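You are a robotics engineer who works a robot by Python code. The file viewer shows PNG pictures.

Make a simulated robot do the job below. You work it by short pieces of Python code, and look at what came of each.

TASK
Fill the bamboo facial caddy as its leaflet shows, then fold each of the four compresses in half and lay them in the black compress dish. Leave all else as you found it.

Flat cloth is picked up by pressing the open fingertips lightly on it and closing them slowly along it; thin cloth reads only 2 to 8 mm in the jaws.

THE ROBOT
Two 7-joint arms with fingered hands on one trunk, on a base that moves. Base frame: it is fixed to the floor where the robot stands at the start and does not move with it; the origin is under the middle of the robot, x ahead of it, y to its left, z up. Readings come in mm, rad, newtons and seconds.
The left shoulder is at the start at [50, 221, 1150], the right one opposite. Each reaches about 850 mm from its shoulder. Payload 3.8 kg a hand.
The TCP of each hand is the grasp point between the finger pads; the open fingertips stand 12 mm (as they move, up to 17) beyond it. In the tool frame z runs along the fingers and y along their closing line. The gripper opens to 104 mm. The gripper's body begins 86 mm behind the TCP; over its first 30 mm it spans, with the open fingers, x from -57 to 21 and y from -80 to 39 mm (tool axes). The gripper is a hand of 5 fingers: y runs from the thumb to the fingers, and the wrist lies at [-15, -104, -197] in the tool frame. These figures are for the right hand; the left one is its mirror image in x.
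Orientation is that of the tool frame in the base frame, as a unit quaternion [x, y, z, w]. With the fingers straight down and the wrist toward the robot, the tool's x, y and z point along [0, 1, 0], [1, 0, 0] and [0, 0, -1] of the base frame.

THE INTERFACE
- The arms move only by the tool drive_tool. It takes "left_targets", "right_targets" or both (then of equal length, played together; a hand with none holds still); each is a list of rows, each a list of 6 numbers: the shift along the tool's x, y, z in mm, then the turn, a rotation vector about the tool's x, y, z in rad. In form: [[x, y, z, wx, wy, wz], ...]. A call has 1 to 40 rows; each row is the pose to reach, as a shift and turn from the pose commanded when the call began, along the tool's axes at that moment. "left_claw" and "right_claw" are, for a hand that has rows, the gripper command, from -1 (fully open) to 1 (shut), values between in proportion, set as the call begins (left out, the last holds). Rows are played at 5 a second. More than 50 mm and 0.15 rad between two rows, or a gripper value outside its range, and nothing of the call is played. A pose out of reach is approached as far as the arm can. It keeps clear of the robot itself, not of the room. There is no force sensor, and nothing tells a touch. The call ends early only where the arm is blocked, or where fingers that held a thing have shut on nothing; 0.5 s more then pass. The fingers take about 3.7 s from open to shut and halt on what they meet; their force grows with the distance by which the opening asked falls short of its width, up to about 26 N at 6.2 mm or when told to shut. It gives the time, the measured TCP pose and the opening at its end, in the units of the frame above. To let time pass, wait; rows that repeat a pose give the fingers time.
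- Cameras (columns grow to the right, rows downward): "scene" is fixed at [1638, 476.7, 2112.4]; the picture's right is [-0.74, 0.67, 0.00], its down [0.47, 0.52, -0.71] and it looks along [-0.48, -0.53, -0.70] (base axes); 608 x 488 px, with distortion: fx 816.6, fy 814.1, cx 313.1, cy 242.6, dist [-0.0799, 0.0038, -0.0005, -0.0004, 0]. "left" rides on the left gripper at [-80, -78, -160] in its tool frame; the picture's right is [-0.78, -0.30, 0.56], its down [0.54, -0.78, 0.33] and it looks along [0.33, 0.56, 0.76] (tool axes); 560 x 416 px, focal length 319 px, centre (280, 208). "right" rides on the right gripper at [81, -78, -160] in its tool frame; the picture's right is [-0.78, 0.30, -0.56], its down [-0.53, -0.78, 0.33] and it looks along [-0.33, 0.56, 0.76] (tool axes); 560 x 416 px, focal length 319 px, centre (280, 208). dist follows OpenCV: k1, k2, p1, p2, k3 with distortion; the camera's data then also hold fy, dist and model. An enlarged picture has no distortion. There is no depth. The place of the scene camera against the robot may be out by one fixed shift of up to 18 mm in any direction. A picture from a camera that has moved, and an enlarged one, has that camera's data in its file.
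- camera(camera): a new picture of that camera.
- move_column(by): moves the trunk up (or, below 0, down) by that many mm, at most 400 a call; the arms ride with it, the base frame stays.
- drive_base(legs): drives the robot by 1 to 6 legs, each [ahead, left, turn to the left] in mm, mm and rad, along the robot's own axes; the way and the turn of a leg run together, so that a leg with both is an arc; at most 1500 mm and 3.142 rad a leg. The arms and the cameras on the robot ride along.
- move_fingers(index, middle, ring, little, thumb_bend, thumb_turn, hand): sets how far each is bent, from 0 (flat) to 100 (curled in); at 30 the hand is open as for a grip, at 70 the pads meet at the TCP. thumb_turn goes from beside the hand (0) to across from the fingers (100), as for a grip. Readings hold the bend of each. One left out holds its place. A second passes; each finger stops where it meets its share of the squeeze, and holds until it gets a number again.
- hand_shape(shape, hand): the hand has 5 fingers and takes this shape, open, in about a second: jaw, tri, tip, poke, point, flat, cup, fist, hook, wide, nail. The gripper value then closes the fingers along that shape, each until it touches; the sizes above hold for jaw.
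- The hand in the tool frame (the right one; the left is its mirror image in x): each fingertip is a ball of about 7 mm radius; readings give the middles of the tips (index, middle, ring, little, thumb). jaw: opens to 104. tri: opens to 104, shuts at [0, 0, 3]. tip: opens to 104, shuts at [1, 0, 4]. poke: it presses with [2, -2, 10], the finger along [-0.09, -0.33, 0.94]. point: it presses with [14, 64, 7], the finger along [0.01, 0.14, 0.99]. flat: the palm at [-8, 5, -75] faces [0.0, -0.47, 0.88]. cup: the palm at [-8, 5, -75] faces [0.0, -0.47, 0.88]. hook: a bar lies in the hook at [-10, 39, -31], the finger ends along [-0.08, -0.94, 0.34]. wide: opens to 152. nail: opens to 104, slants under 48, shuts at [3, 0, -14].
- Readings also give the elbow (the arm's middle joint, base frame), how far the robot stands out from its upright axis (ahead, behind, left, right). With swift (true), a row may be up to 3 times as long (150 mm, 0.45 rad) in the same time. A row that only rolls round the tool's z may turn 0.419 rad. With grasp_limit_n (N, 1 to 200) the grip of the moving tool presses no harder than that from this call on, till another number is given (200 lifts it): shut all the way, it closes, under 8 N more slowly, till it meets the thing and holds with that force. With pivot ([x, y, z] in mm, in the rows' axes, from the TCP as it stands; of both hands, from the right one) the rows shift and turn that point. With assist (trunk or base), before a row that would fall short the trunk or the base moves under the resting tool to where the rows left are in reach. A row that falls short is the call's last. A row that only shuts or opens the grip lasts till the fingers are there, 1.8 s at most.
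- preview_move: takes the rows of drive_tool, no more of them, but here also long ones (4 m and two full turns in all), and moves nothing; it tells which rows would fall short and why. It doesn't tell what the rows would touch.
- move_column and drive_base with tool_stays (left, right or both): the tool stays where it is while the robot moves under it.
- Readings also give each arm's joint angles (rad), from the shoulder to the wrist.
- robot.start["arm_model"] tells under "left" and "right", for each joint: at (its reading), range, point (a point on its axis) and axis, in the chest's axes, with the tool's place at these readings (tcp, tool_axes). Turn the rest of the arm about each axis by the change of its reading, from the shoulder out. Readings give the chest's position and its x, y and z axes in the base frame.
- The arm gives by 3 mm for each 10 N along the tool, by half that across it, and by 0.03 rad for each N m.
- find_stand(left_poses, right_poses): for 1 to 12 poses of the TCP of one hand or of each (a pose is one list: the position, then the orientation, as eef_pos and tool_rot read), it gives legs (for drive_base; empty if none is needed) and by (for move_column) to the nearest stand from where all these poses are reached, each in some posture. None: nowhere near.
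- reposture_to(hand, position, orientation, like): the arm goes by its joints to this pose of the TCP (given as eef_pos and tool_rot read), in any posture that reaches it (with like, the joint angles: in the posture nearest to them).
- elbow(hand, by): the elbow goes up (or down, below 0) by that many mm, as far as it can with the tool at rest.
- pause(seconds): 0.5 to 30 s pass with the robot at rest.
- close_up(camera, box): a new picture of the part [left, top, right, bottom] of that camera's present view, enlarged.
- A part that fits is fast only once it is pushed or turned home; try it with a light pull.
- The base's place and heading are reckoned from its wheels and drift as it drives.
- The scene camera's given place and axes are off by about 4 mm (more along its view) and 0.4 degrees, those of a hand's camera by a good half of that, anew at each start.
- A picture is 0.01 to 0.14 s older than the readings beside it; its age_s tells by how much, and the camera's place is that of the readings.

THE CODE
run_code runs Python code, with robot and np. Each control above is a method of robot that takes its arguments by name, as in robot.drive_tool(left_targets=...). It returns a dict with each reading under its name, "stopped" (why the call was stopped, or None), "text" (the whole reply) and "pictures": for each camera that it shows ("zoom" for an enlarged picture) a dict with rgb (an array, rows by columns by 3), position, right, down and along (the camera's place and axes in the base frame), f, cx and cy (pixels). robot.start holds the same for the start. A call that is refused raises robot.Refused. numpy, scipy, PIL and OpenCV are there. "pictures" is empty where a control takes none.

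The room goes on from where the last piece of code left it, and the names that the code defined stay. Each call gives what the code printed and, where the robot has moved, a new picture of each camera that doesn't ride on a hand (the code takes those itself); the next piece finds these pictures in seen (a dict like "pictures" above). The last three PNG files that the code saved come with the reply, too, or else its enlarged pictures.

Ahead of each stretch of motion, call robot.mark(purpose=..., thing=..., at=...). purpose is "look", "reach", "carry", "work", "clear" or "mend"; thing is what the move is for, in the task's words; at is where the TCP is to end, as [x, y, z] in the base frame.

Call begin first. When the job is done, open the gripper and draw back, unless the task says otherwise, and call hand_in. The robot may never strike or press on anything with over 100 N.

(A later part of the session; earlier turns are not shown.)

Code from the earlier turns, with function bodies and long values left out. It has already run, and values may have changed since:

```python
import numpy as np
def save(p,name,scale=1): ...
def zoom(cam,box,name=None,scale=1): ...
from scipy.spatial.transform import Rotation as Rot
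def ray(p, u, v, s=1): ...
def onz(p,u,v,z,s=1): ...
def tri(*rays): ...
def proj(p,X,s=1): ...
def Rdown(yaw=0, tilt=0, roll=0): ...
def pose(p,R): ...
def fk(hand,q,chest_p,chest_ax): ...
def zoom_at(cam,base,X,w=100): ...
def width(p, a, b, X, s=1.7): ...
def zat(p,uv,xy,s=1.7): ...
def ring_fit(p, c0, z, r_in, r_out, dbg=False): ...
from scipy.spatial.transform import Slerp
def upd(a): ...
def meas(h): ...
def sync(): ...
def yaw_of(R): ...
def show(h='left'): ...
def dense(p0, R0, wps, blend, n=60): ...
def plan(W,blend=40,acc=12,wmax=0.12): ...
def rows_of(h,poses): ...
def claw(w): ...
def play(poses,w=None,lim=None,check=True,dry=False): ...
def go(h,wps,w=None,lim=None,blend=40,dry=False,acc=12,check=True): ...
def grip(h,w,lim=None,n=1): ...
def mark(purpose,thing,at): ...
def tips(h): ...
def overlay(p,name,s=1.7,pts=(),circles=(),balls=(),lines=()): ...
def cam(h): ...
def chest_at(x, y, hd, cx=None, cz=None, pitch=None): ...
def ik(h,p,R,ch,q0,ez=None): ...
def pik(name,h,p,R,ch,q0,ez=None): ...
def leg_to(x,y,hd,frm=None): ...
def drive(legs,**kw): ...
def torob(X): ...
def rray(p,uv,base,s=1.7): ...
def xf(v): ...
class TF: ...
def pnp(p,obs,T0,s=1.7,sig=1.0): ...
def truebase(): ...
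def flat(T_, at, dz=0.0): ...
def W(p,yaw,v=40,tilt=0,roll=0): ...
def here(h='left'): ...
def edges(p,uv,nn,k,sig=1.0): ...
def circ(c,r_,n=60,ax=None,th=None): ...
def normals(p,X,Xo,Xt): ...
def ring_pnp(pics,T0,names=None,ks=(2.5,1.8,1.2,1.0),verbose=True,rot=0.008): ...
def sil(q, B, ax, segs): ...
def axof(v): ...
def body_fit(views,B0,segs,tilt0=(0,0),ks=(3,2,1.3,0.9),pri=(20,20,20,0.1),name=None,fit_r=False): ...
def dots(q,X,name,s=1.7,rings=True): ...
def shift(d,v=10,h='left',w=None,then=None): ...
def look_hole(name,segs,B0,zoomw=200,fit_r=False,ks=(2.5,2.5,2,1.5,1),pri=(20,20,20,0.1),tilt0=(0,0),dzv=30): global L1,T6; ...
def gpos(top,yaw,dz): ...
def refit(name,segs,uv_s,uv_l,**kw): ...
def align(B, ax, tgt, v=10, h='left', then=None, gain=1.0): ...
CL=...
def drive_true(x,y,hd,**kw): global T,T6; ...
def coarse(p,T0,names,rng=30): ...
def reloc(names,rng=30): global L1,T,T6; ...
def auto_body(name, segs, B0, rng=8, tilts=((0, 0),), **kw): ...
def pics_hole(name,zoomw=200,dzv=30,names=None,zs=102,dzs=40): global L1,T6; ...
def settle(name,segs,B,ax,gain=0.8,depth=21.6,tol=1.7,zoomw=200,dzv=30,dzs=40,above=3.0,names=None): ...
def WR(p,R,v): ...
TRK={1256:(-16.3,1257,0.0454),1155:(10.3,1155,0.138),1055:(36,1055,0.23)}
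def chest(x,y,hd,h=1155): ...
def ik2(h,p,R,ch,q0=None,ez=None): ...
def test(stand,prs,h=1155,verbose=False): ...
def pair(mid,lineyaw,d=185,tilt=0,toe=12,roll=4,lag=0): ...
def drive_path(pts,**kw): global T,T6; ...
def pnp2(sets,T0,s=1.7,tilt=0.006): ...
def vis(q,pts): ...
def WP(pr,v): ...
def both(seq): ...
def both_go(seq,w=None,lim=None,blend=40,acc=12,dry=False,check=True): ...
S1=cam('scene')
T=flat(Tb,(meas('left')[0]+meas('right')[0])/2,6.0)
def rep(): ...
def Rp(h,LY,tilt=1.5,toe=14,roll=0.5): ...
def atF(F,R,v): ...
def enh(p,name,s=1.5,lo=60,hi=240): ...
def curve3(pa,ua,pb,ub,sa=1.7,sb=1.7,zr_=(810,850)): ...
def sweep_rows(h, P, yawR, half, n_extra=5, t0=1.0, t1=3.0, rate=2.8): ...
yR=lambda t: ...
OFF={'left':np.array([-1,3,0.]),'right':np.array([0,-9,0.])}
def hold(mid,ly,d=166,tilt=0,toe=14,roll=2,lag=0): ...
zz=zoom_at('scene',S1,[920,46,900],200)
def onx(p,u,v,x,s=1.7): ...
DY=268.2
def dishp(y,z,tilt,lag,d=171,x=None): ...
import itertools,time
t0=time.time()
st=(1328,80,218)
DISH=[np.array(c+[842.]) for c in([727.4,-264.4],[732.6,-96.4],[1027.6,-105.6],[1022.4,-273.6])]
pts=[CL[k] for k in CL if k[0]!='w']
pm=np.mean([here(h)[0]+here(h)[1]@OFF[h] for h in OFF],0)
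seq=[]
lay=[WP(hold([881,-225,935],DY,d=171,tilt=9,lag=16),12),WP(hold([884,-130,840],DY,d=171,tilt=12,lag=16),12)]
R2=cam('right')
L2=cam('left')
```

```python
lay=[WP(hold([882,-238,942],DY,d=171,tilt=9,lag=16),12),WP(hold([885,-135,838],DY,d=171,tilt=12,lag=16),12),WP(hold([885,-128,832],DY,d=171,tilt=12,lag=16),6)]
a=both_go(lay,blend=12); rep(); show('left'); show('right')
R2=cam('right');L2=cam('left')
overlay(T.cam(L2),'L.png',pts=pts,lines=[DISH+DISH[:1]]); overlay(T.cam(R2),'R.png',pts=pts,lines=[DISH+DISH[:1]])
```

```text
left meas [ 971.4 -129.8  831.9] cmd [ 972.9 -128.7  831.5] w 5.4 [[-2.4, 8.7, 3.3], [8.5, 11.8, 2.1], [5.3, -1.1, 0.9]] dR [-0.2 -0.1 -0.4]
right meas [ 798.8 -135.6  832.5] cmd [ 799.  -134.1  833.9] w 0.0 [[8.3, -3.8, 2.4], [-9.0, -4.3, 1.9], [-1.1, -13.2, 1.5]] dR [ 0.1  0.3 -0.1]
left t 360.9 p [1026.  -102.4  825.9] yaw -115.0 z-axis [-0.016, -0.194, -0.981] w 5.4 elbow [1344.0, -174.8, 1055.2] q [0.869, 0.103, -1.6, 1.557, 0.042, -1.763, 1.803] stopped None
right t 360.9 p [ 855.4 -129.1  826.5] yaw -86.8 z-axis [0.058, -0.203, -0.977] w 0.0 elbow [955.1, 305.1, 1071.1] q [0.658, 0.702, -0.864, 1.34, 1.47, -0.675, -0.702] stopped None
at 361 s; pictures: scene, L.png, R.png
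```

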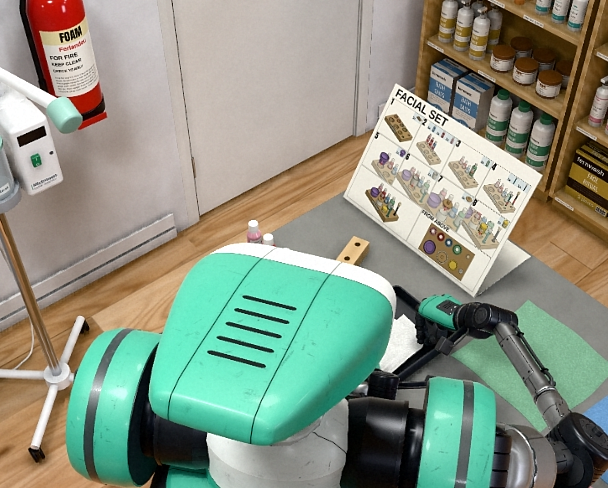

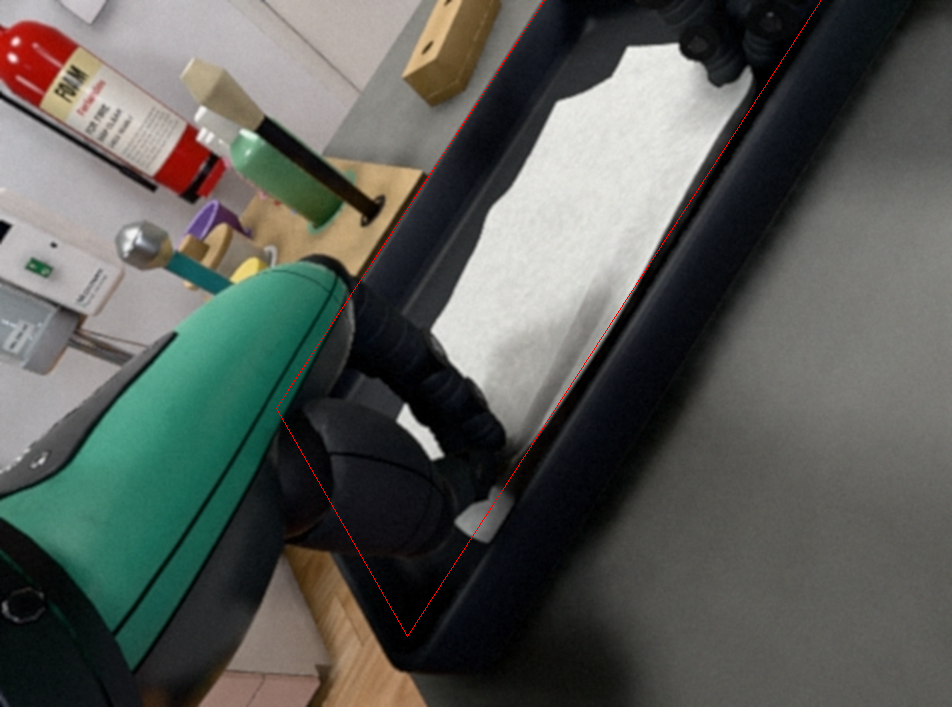

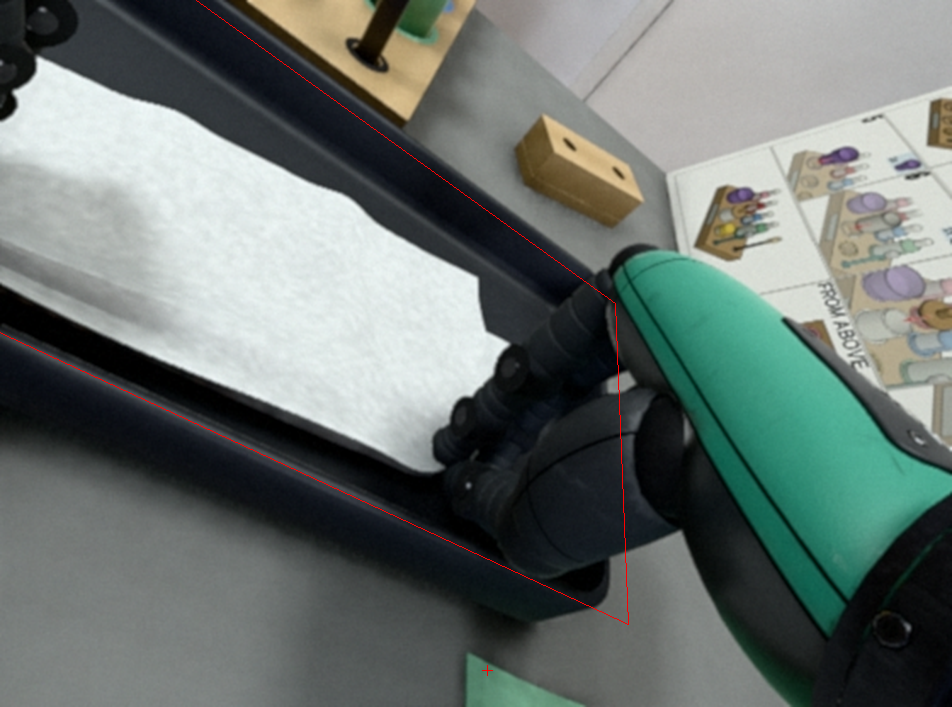

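```python
cr=T.cam(R2);cl=T.cam(L2)
print([onz(cr,*uv,817,1.7) for uv in[(478,277),(487,332),(345,195),(175,110),(40,58)]])
print([onz(cl,*uv,817,1.7) for uv in[(556,101),(612,77),(627,46),(432,330),(405,405)]])
mark('clear','white compress',T.inv()([799,-125,920]))
a=grip(['left','right'],22,n=4); rep()
up=[WP(hold([885,-126,860],DY,d=173,tilt=12,lag=16),10),WP(hold([885,-120,930],DY-6,d=185,tilt=8,lag=12),25)]
a=both_go(up,blend=12); rep()
R2=cam('right');L2=cam('left')
overlay(T.cam(L2),'L.png',pts=pts,lines=[DISH+DISH[:1]]); overlay(T.cam(R2),'R.png',pts=pts,lines=[DISH+DISH[:1]])
```

```text
[array([ 801.1, -250.1,  817. ]), array([ 790.5, -216.7,  817. ]), array([ 876.8, -247.9,  817. ]), array([ 948.5, -234.4,  817. ]), array([ 988.5, -218.7,  817. ])]
[array([ 801.4, -239. ,  817. ]), array([ 789.5, -206.5,  817. ]), array([ 770.5, -209.8,  817. ]), array([ 941.8, -222.5,  817. ]), array([ 979.7, -207.6,  817. ])]
left meas [ 972.1 -130.4  831.6] cmd [ 972.9 -128.7  831.5] w 23.0 [[-8.6, 18.0, 4.5], [9.3, 18.5, 3.5], [0.0, -20.8, 2.7]] dR [ 0.1 -0.1 -0.2]
right meas [ 797.8 -135.4  832.8] cmd [ 799.  -134.1  833.9] w 22.2 [[7.9, 17.5, 4.3], [-8.7, 18.3, 3.9], [-0.6, -18.7, 3.4]] dR [ 0.2  0.1 -0.1]
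left meas [ 978.3 -131.9  929. ] cmd [ 979.1 -130.6  929.7] w 22.4 [[-8.6, 18.0, 4.5], [9.3, 18.5, 3.5], [0.6, -20.2, 2.8]] dR [-0.1  0.1 -0.3]
right meas [ 791.2 -116.9  930.5] cmd [ 792.5 -116.3  931.3] w 22.7 [[7.9, 17.5, 4.3], [-8.7, 18.3, 3.9], [-0.6, -18.7, 3.4]] dR [0.3 0.  0. ]
at 365 s; pictures: scene, L.png, R.png
```

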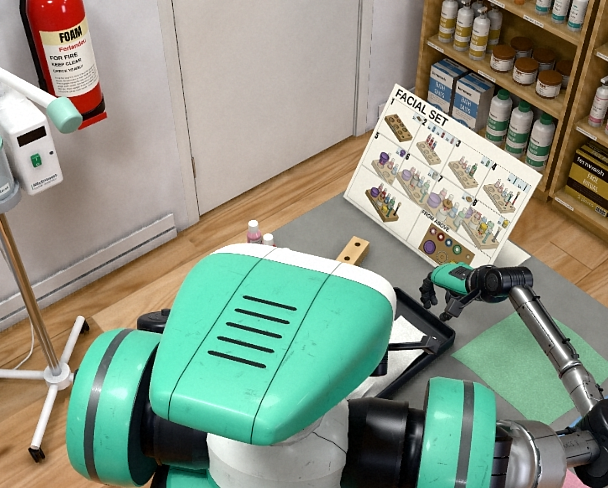

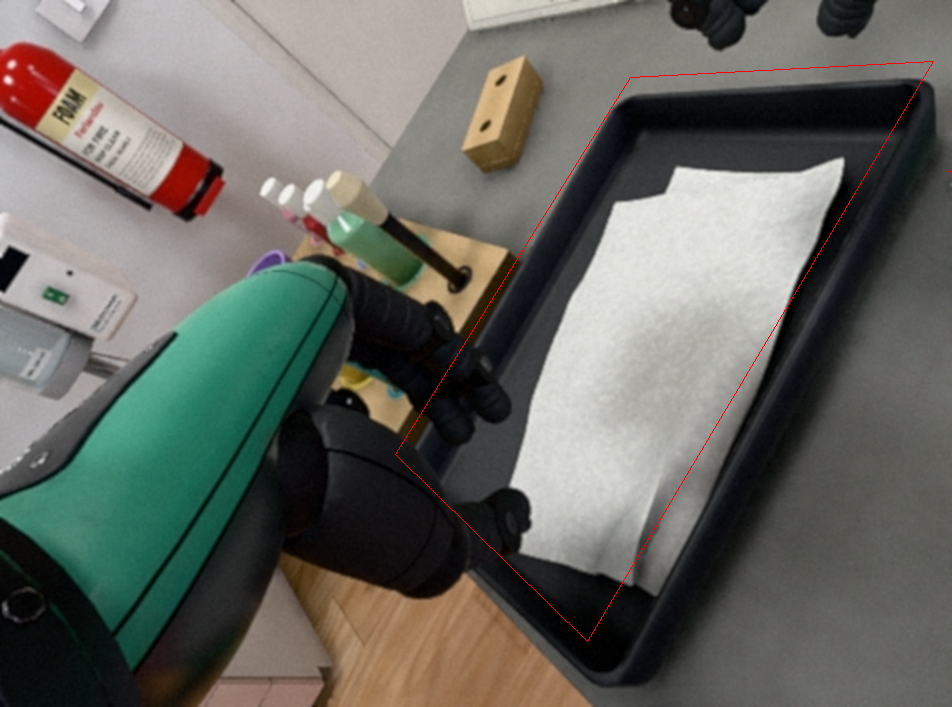

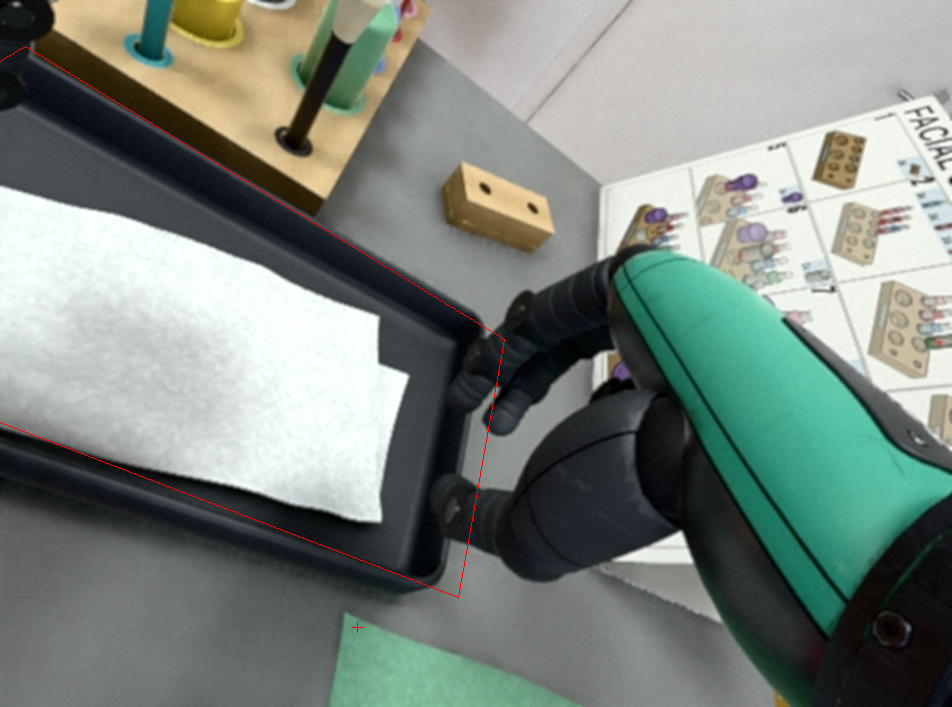

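```python
cr=T.cam(R2);cl=T.cam(L2)
print('top corner',tri(ray(cr,378,316,1.7),ray(cl,613,202,1.7)))
print('bot corner',tri(ray(cr,408,375,1.7),ray(cl,676,167,1.7)))
print('fold end',tri(ray(cr,381,522,1.7),ray(cl,844,159,1.7)))
print('g2',onz(cr,345,614,812,1.7),CL['g2'])
print('R',[onz(cr,*uv,816,1.7) for uv in[(378,316),(408,375),(381,522),(270,268),(120,215),(0,187),(130,468)]])
print('L',[onz(cl,*uv,816,1.7) for uv in[(613,202),(676,167),(844,159),(570,300),(535,390),(510,485),(520,553),(600,577),(655,597),(730,440),(790,300)]])
z=zoom('left',[270,230,450,380]); enh(z,'L.png',1.7,lo=0,hi=255); zl=z
z=zoom('right',[120,140,300,330]); enh(z,'R.png',1.5,lo=60,hi=255)
```

```text
top corner (array([ 810.7, -240. ,  825.2]), [2.8, 2.8])
bot corner (array([ 781.3, -210.3,  824.6]), [3.1, 3.1])
fold end (array([ 776.7, -118.5,  831. ]), [3.0, 3.0])
g2 [775.4 -81.6 812. ] [768.2, -77.4, 814]
R [array([ 808.4, -251.3,  816. ]), array([ 778.1, -220.4,  816. ]), array([ 770.9, -127.4,  816. ]), array([ 878.2, -244.4,  816. ]), array([ 952.9, -228.7,  816. ]), array([ 996.6, -211.2,  816. ]), array([ 888., -111.,  816.])]
L [array([ 805.6, -244.8,  816. ]), array([ 775.8, -213.3,  816. ]), array([ 765.2, -122.2,  816. ]), array([ 879.4, -233.8,  816. ]), array([ 941.4, -221.3,  816. ]), array([ 997.8, -201.3,  816. ]), array([1024.2, -172.5,  816. ]), array([1007.5, -126.8,  816. ]), array([ 999.3, -100.1,  816. ]), array([ 920.3, -104.6,  816. ]), array([ 846. , -111.7,  816. ])]
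at 365 s; pictures: L.png, R.png
```

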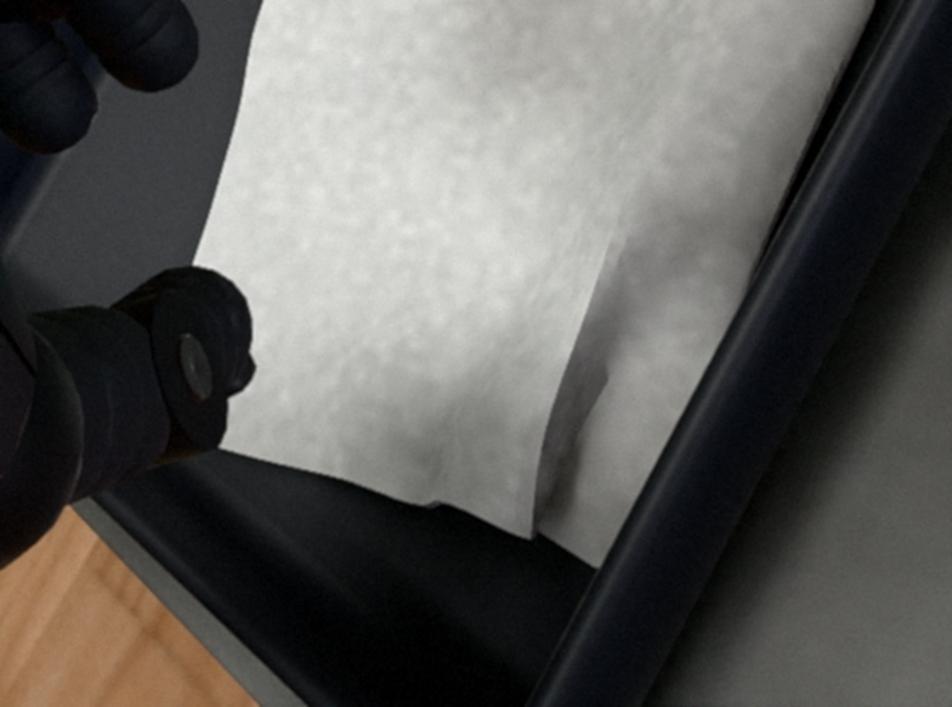

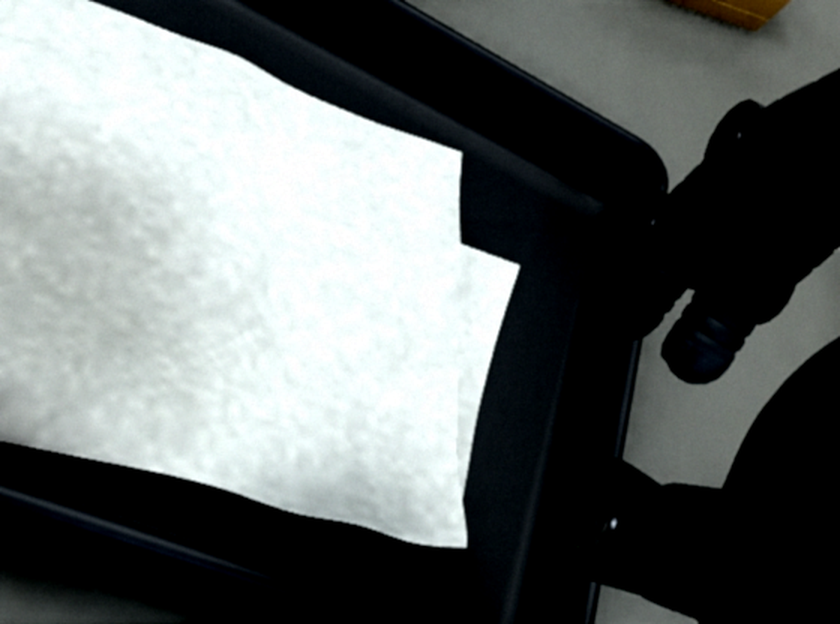

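```python
ft=np.array([0,39.5,4.2]); Rr=Rdown(266,-14,0)
wps=[atF([830,-232,880],Rr,25),atF([830.5,-236,832],Rr,12),atF([830.5,-236,822],Rr,4)]
mark('mend','white compress',atF([801,-214,820],Rr,4)[0])
go('right',wps+[atF([801,-214,820],Rr,4)],dry=True,blend=15)
a=go('right',wps,w=64,blend=15); rep(); print([T(t) for t in tips('right')[[0,1,4]]])
z=zoom('right',[170,110,370,300]); enh(z,'R.png',1.5,lo=0,hi=200)
L2=cam('left'); save(L2,'L.png',1.7)
```

```text
23 rows every row is in reach
right fingertips at the last pose, as now bent (base frame): [[875.0, -186.0, 819.0], [857.0, -187.0, 819.0], [840.0, -178.0, 882.0], [829.0, -179.0, 889.0], [864.0, -151.0, 829.0]]
left meas [ 978.4 -130.7  929.2] cmd [ 979.1 -130.6  929.7] w 22.4 [[-8.6, 18.0, 4.5], [9.3, 18.5, 3.5], [0.6, -20.2, 2.8]] dR [-0.2  0.2 -0.3]
right meas [ 831.4 -198.1  836.9] cmd [ 833.1 -198.8  835.6] w 62.2 [[9.1, 38.9, 4.3], [-9.1, 36.3, 3.7], [-0.4, -39.6, 3.2]] dR [-0.4 -0.1  0.3]
[array([ 837.7, -235.5,  823.6]), array([ 819.7, -231.8,  824.8]), array([ 833.9, -159. ,  843.1])]
at 368 s; pictures: scene, R.png, L.png
```

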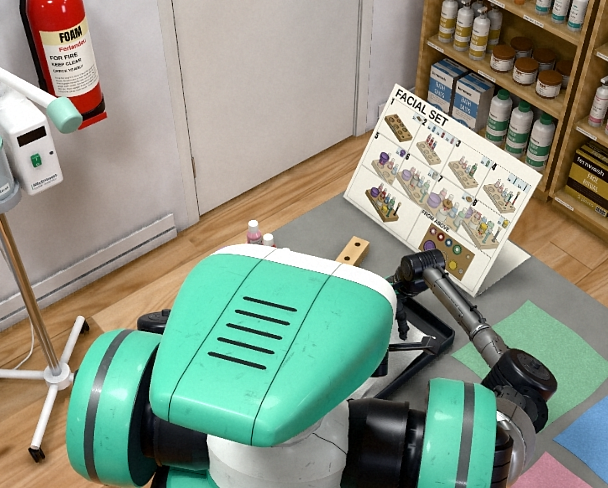

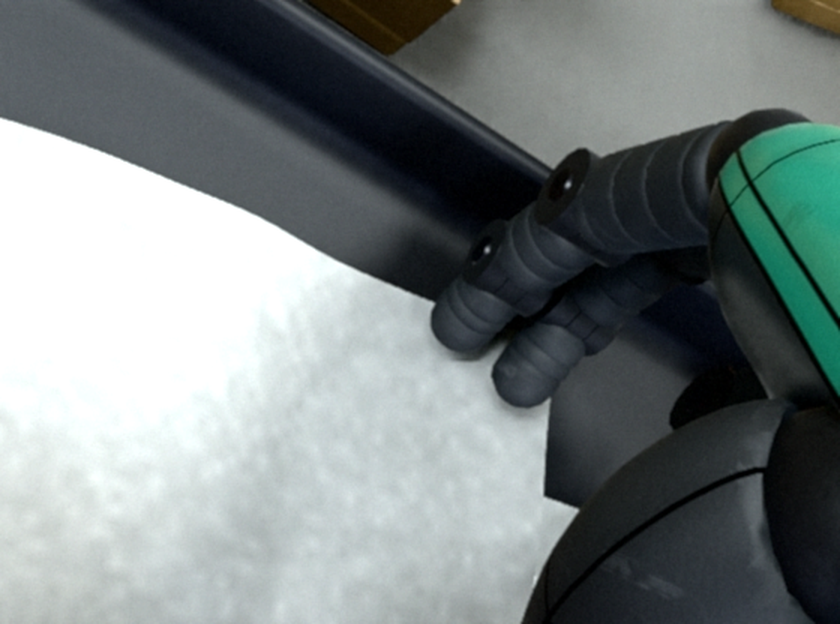

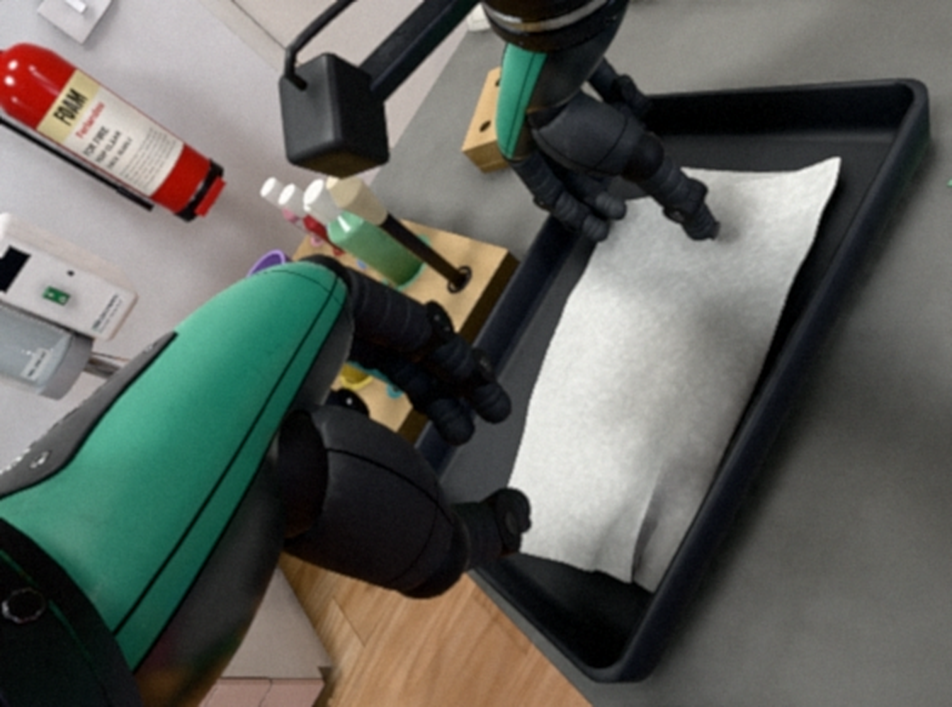

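```python
go('right',[atF([818,-229,822.7],Rr,4)],check=False); rep()
L3=cam('left'); save(L3,'L.png',1.7)
z=zoom('right',[170,110,370,300]); enh(z,'R.png',1.5,lo=0,hi=200)
```

```text
left meas [ 978.3 -131.8  928.9] cmd [ 979.1 -130.6  929.7] w 22.4 [[-8.6, 18.0, 4.5], [9.3, 18.5, 3.5], [0.6, -20.2, 2.8]] dR [-0.1  0.1 -0.3]
right meas [ 820.  -192.8  836. ] cmd [ 820.6 -191.8  836.3] w 65.8 [[9.1, 38.9, 4.3], [-9.5, 42.9, 4.6], [-0.4, -39.6, 3.2]] dR [0.  0.1 0.3]
at 370 s; pictures: scene, L.png, R.png
```

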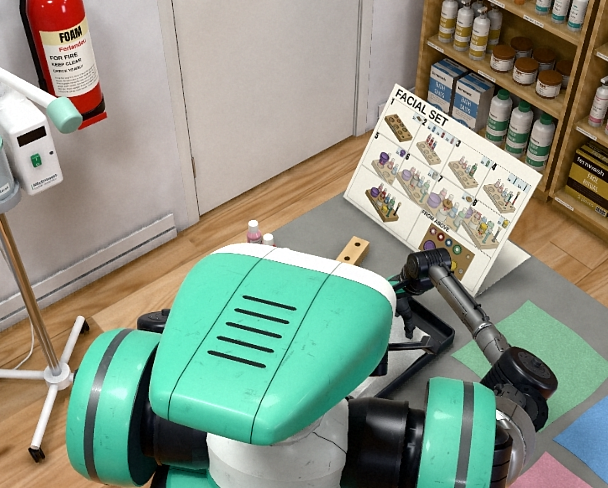

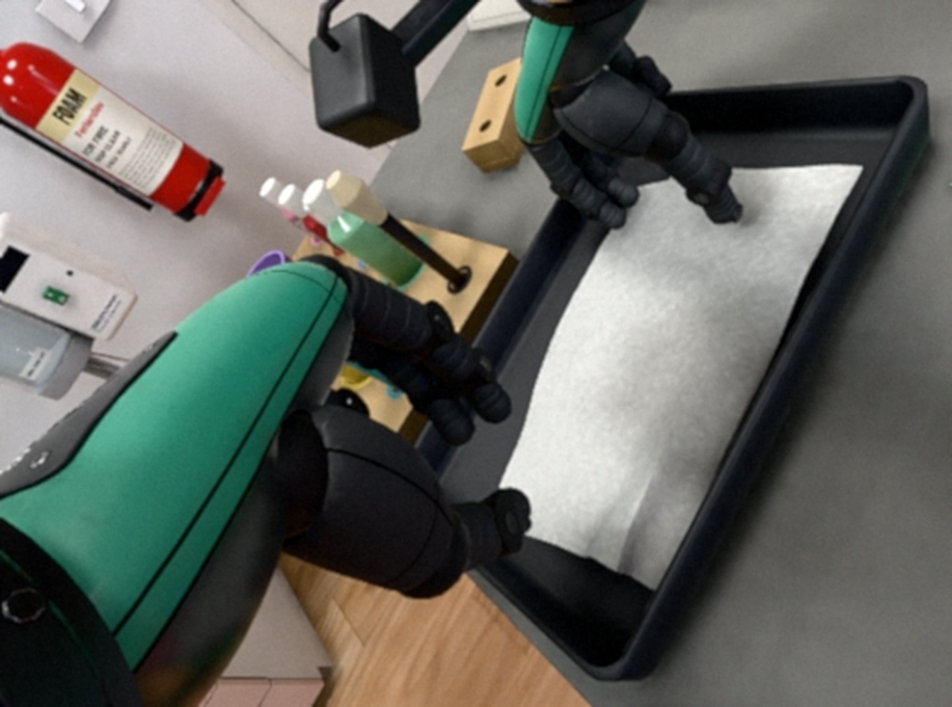

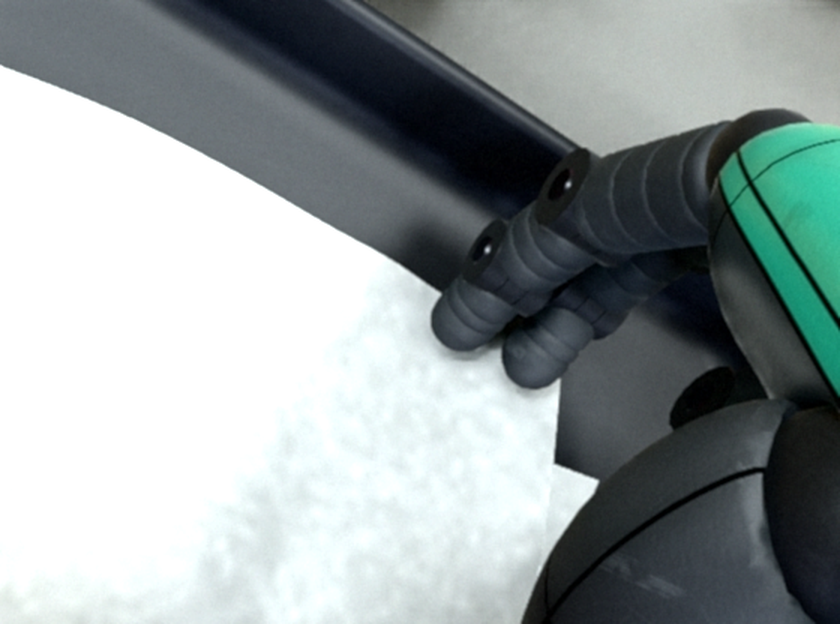

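```python
go('right',[atF([799,-209,822.7],Rr,4)],check=False); rep()
L3=cam('left'); save(L3,'L.png',1.7)
z=zoom('right',[170,110,370,300]); enh(z,'R.png',1.5,lo=0,hi=200)
```

```text
left meas [ 978.2 -131.7  928.8] cmd [ 979.1 -130.6  929.7] w 22.4 [[-8.6, 18.0, 4.5], [9.3, 18.5, 3.5], [0.6, -20.2, 2.8]] dR [-0.1  0.1 -0.2]
right meas [ 800.8 -172.6  835.7] cmd [ 801.6 -171.8  836.3] w 64.3 [[8.4, 39.1, 5.2], [-8.3, 38.5, 4.6], [-0.4, -39.6, 3.2]] dR [0.  0.1 0.3]
at 372 s; pictures: scene, L.png, R.png
```

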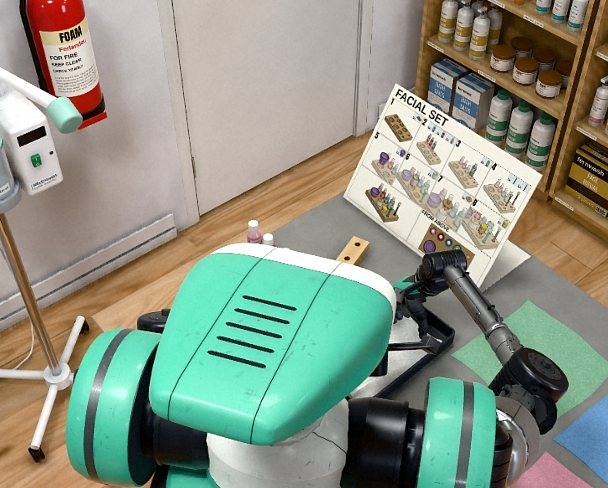

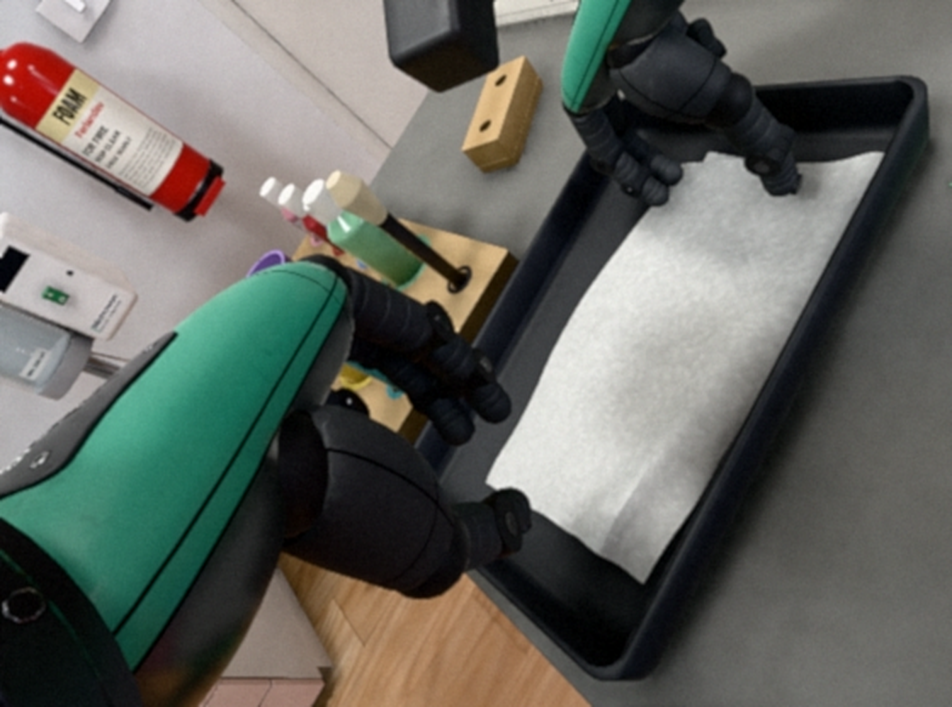

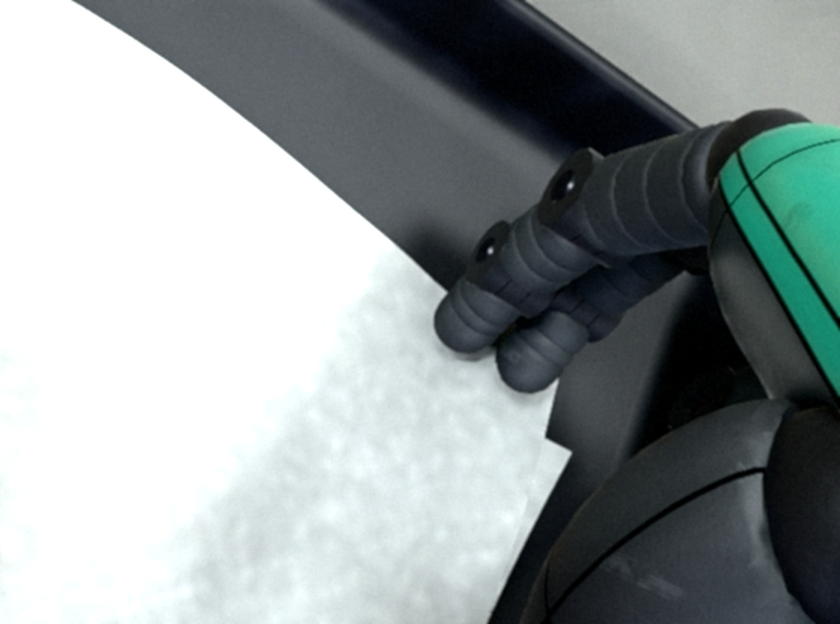

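```python
cl=T.cam(L3)
print([onz(cl,*uv,819,1.7) for uv in[(487,482),(645,583),(883,152),(707,152),(560,330)]])
MID={'green':((np.array(CL['g1'])+CL['g2'])/2,(np.array(CL['g3'])+CL['g4'])/2),
     'blue':((np.array(CL['b2'])+CL['b'])/2,(np.array(CL['b3'])+CL['b4'])/2),
     'pink':((np.array(CL['p'])+CL['p2'])/2,(np.array(CL['p3'])+CL['p4'])/2)}
def line(c):
    a_,b_=MID[c]; d=b_-a_; return (a_+b_)/2,180-np.degrees(np.arctan2(d[0],d[1])),np.linalg.norm(d)
FT=np.array([0,27,4.1])
def pinchpose(c,z,s=0,tilt=0.4,toe=13.5,d=180,ahead=15,yf=27):
    # finger contact 'ahead' mm beyond the middle line, swept back by s; returns TCP poses
    m,ly,_=line(c); fw=np.array([np.cos(np.radians(ly)),np.sin(np.radians(ly)),0])
    pr=pair(m+fw*(ahead-s),ly,d=d,tilt=0,toe=toe,roll=0); out={}
    for h,sg in(('left',1),('right',-1)):
        R=Rdown(ly-sg*toe,tilt,0); p=pr[h][0]-R@np.array([0,yf,0]); p[2]=z; out[h]=(p,R)
    return out
for c in MID: print(c,line(c))
for c,sts in(('green',[(1328,80,185),(1328,80,195),(1310,70,185),(1295,60,185)]),('pink',[(1328,80,150),(1328,80,165),(1350,110,165),(1400,170,180)]),('blue',[(1328,80,160),(1328,100,165),(1310,90,165)])):
    for st in sts: print(c,st,[test(st,[pinchpose(c,818),pinchpose(c,965)],hh) for hh in(1256,1155)])
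print('dish',[(st,[test(st,[dishp(-246,968,8,16),dishp(-130,835,12,16)],hh) for hh in(1256,1155)]) for st in[(1328,80,218),(1310,70,218),(1340,100,220)]])
```

```text
[array([1003.9, -215. ,  819. ]), array([ 996.4, -105.8,  819. ]), array([ 762.7, -106. ,  819. ]), array([ 766.1, -196.3,  819. ]), array([ 900.8, -225.8,  819. ])]
green (array([657.3,  45.1, 814. ]), np.float64(176.69205745448548), np.float64(232.23469693113876))
blue (array([665.1, 302.1, 814. ]), np.float64(176.5864754267365), np.float64(232.12917680574836))
pink (array([933.3, 296.4, 814. ]), np.float64(175.26286733214397), np.float64(235.77753605172515))
green (1328, 80, 185) [0.47, 0.8]
green (1328, 80, 195) [-0.25, 0.48]
green (1310, 70, 185) [0.62, 0.79]
green (1295, 60, 185) [0.67, 0.78]
pink (1328, 80, 150) [0.24, 0.1]
pink (1328, 80, 165) [0.35, 0.2]
pink (1350, 110, 165) [0.39, 0.24]
pink (1400, 170, 180) [0.32, 0.17]
blue (1328, 80, 160) [-0.32, 0.63]
blue (1328, 100, 165) [-0.12, 0.77]
blue (1310, 90, 165) [0.24, 0.75]
dish [((1328, 80, 218), [0.29, 0.25]), ((1310, 70, 218), [0.25, 0.23]), ((1340, 100, 220), [0.34, 0.27])]
at 372 s; pictures: none, as the robot has not moved
```

```python
pr_,Rc=here('right'); pl,Rl_=here('left')
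mark('clear','white compress',T.inv()([795,-130,920]))
poses=plan({'right':[WR(pr_+[0,0,22],Rc,10),WR([795,-130,920],Rdown(262,0,0),25)],'left':[WR(pl,Rl_,25),WR(pl,Rl_,25)]},12,12)
a=play(poses,w=40)
R2=cam('right');L2=cam('left'); save(L2,'L.png',1.7); save(R2,'R.png',1.7)
mark('reach','green compress',T.inv()(pinchpose('green',818)['right'][0]))
a=drive_path([(1322,78,185-360)]); rep()
```

```text
[[6.14, -0.46, -0.58]]
base [1349.0, 148.0, -2.915] stands [610.0, 340.0, 360.0, 490.0] chest [1366.4, 151.5, 1256.0] stopped None
true base guess [np.float64(1322.0), np.float64(78.0), np.float64(-175.0)]
left meas [913.1  88.9 928.9] cmd [913.1  88.9 928.9] w 37.4 [[-9.6, 27.2, 4.6], [8.8, 27.3, 3.6], [0.0, -27.0, 3.4]] dR [0. 0. 0.]
right meas [758.8 188.9 918.7] cmd [758.8 188.9 918.7] w 40.0 [[8.1, 27.2, 3.7], [-8.7, 26.5, 3.7], [1.4, -28.1, 3.3]] dR [0. 0. 0.]
at 376 s; pictures: scene, L.png, R.png
```

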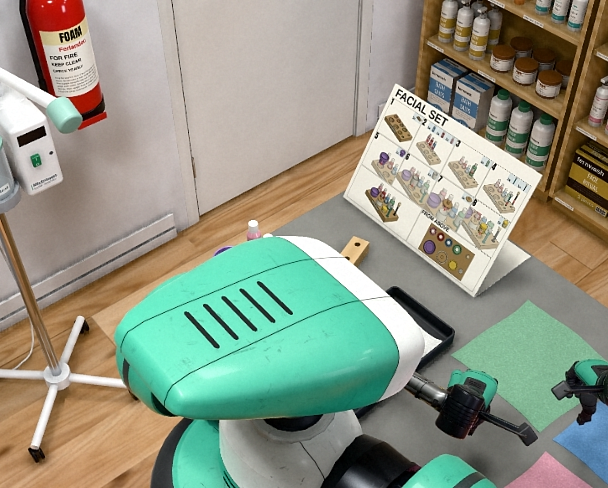

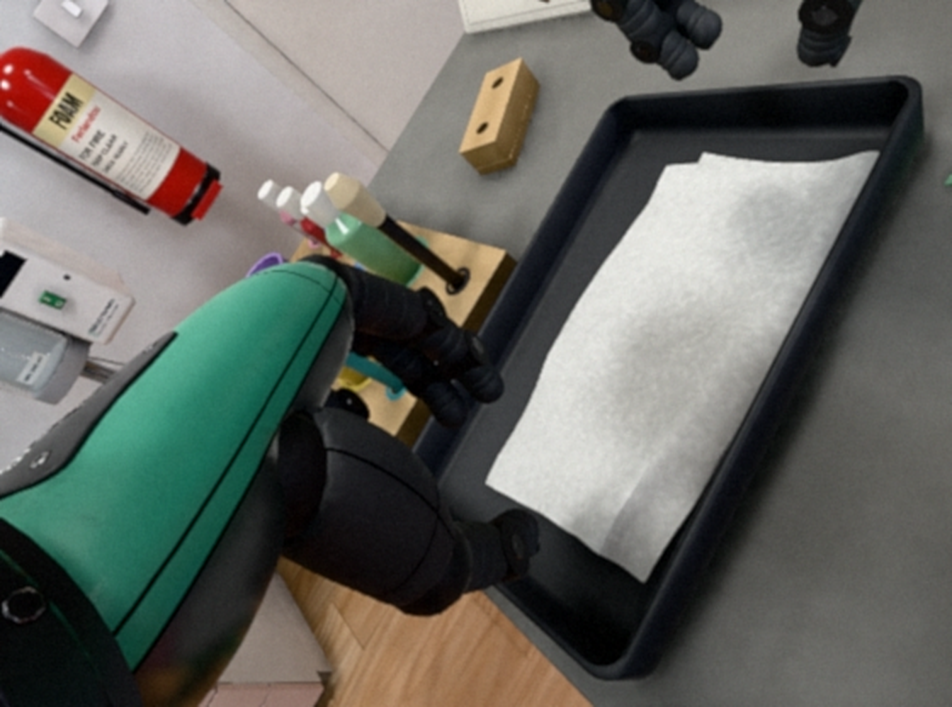

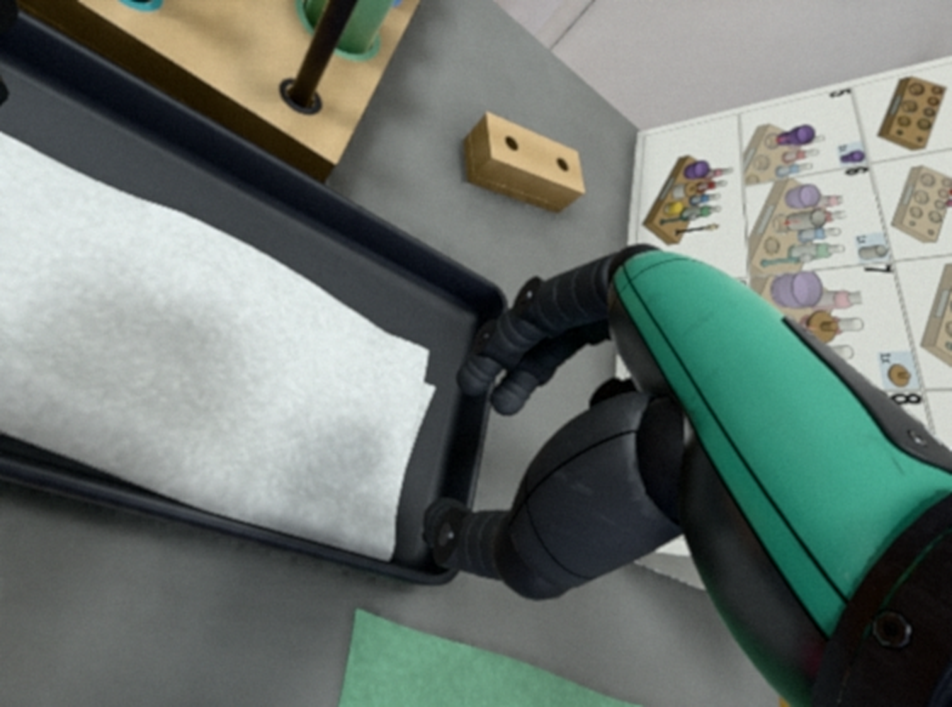

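```python
hv=pinchpose('green',872)
test((1322,78,185),[pinchpose('green',818)],1256,verbose=True)
pl,Rl_=here('left'); pr_,Rr_=here('right')
def midp(h,f,dz=0):
    p0,R0=here(h); p1,R1_=hv[h]; return (p0+(p1-p0)*f+[0,0,dz],Slerp([0,1],Rot.from_matrix([R0,R1_]))(f).as_matrix())
seq=[{h:WR(*midp(h,0.55,10),35) for h in hv},WP(hv,25)]
a=both_go(seq,blend=50); rep(); show('left'); show('right')
L1=cam('left');R1=cam('right')
pts=[CL[k] for k in CL if k[0]!='w']
overlay(T.cam(L1),'L.png',pts=pts); overlay(T.cam(R1),'R.png',pts=pts)
zz=zoom_at('scene',S1,[660,45,830],200); overlay(zz,'Z.png',s=1.7,pts=pts,balls=[(T(t),7) for h in('left','right') for t in tips(h)[[0,1,4]]])
for p,n in((L1,'L'),(R1,'R')):
    print(n,{k:proj(T.cam(p),CL[k],1.7)[0].round().tolist() for k in CL if k[0]!='w'})
```

```text
left e 0.0 m 0.56 [1.15, 0.16, -1.39, 0.6, 1.13, -0.6, 0.14] el [1057. -184. 1128.] wr [ 760.  -97. 1015.]
   right e 0.0 m 0.80 [1.15, 0.4, -1.53, 1.01, 0.76, -0.73, 0.86] el [1021.  360. 1132.] wr [ 776.  174. 1014.]
left meas [663.2 -50.8 872.5] cmd [662.9 -51.7 872. ] w 37.4 [[-9.6, 27.2, 4.6], [8.8, 27.3, 3.6], [0.0, -27.0, 3.4]] dR [-0.1 -0.1  0.1]
right meas [674.1 140.5 872.6] cmd [674.  140.6 872. ] w 40.0 [[8.1, 27.2, 3.7], [-8.7, 26.5, 3.7], [1.4, -28.1, 3.3]] dR [ 0.1  0.1 -0.1]
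left t 378.8 p [714.5 -71.  866.5] yaw 171.1 z-axis [-0.008, 0.003, -1.0] w 37.4 elbow [1130.1, -174.9, 1137.0] q [1.173, 0.244, -1.302, 0.801, 1.018, -0.737, 0.227] stopped None
right t 378.8 p [698.7 119.9 866.6] yaw -161.8 z-axis [-0.005, -0.004, -1.0] w 40.0 elbow [1036.0, 389.2, 1092.0] q [0.939, 0.379, -0.988, 1.14, 0.539, -0.981, 0.607] stopped None
L {'g1': [409.0, 335.0], 'g2': [697.0, 781.0], 'g3': [1437.0, 244.0], 'b': [1495.0, 157.0], 'p': [1766.0, 179.0], 'p2': [-4724.0, -1225.0], 'g4': [713.0, 13.0], 'b2': [741.0, -33.0], 'p3': [-2826.0, 632.0], 'p4': [4171.0, -1370.0], 'b3': [3082.0, -1001.0], 'b4': [1162.0, -483.0]}
R {'g1': [238.0, 9.0], 'g2': [-492.0, 243.0], 'g3': [254.0, 775.0], 'b': [322.0, 792.0], 'p': [285.0, 910.0], 'p2': [-4212.0, 9258.0], 'g4': [541.0, 334.0], 'b2': [574.0, 357.0], 'p3': [358.0, 4791.0], 'p4': [737.0, 1228.0], 'b3': [733.0, 1097.0], 'b4': [792.0, 590.0]}
at 379 s; pictures: scene, L.png, R.png, Z.png
```

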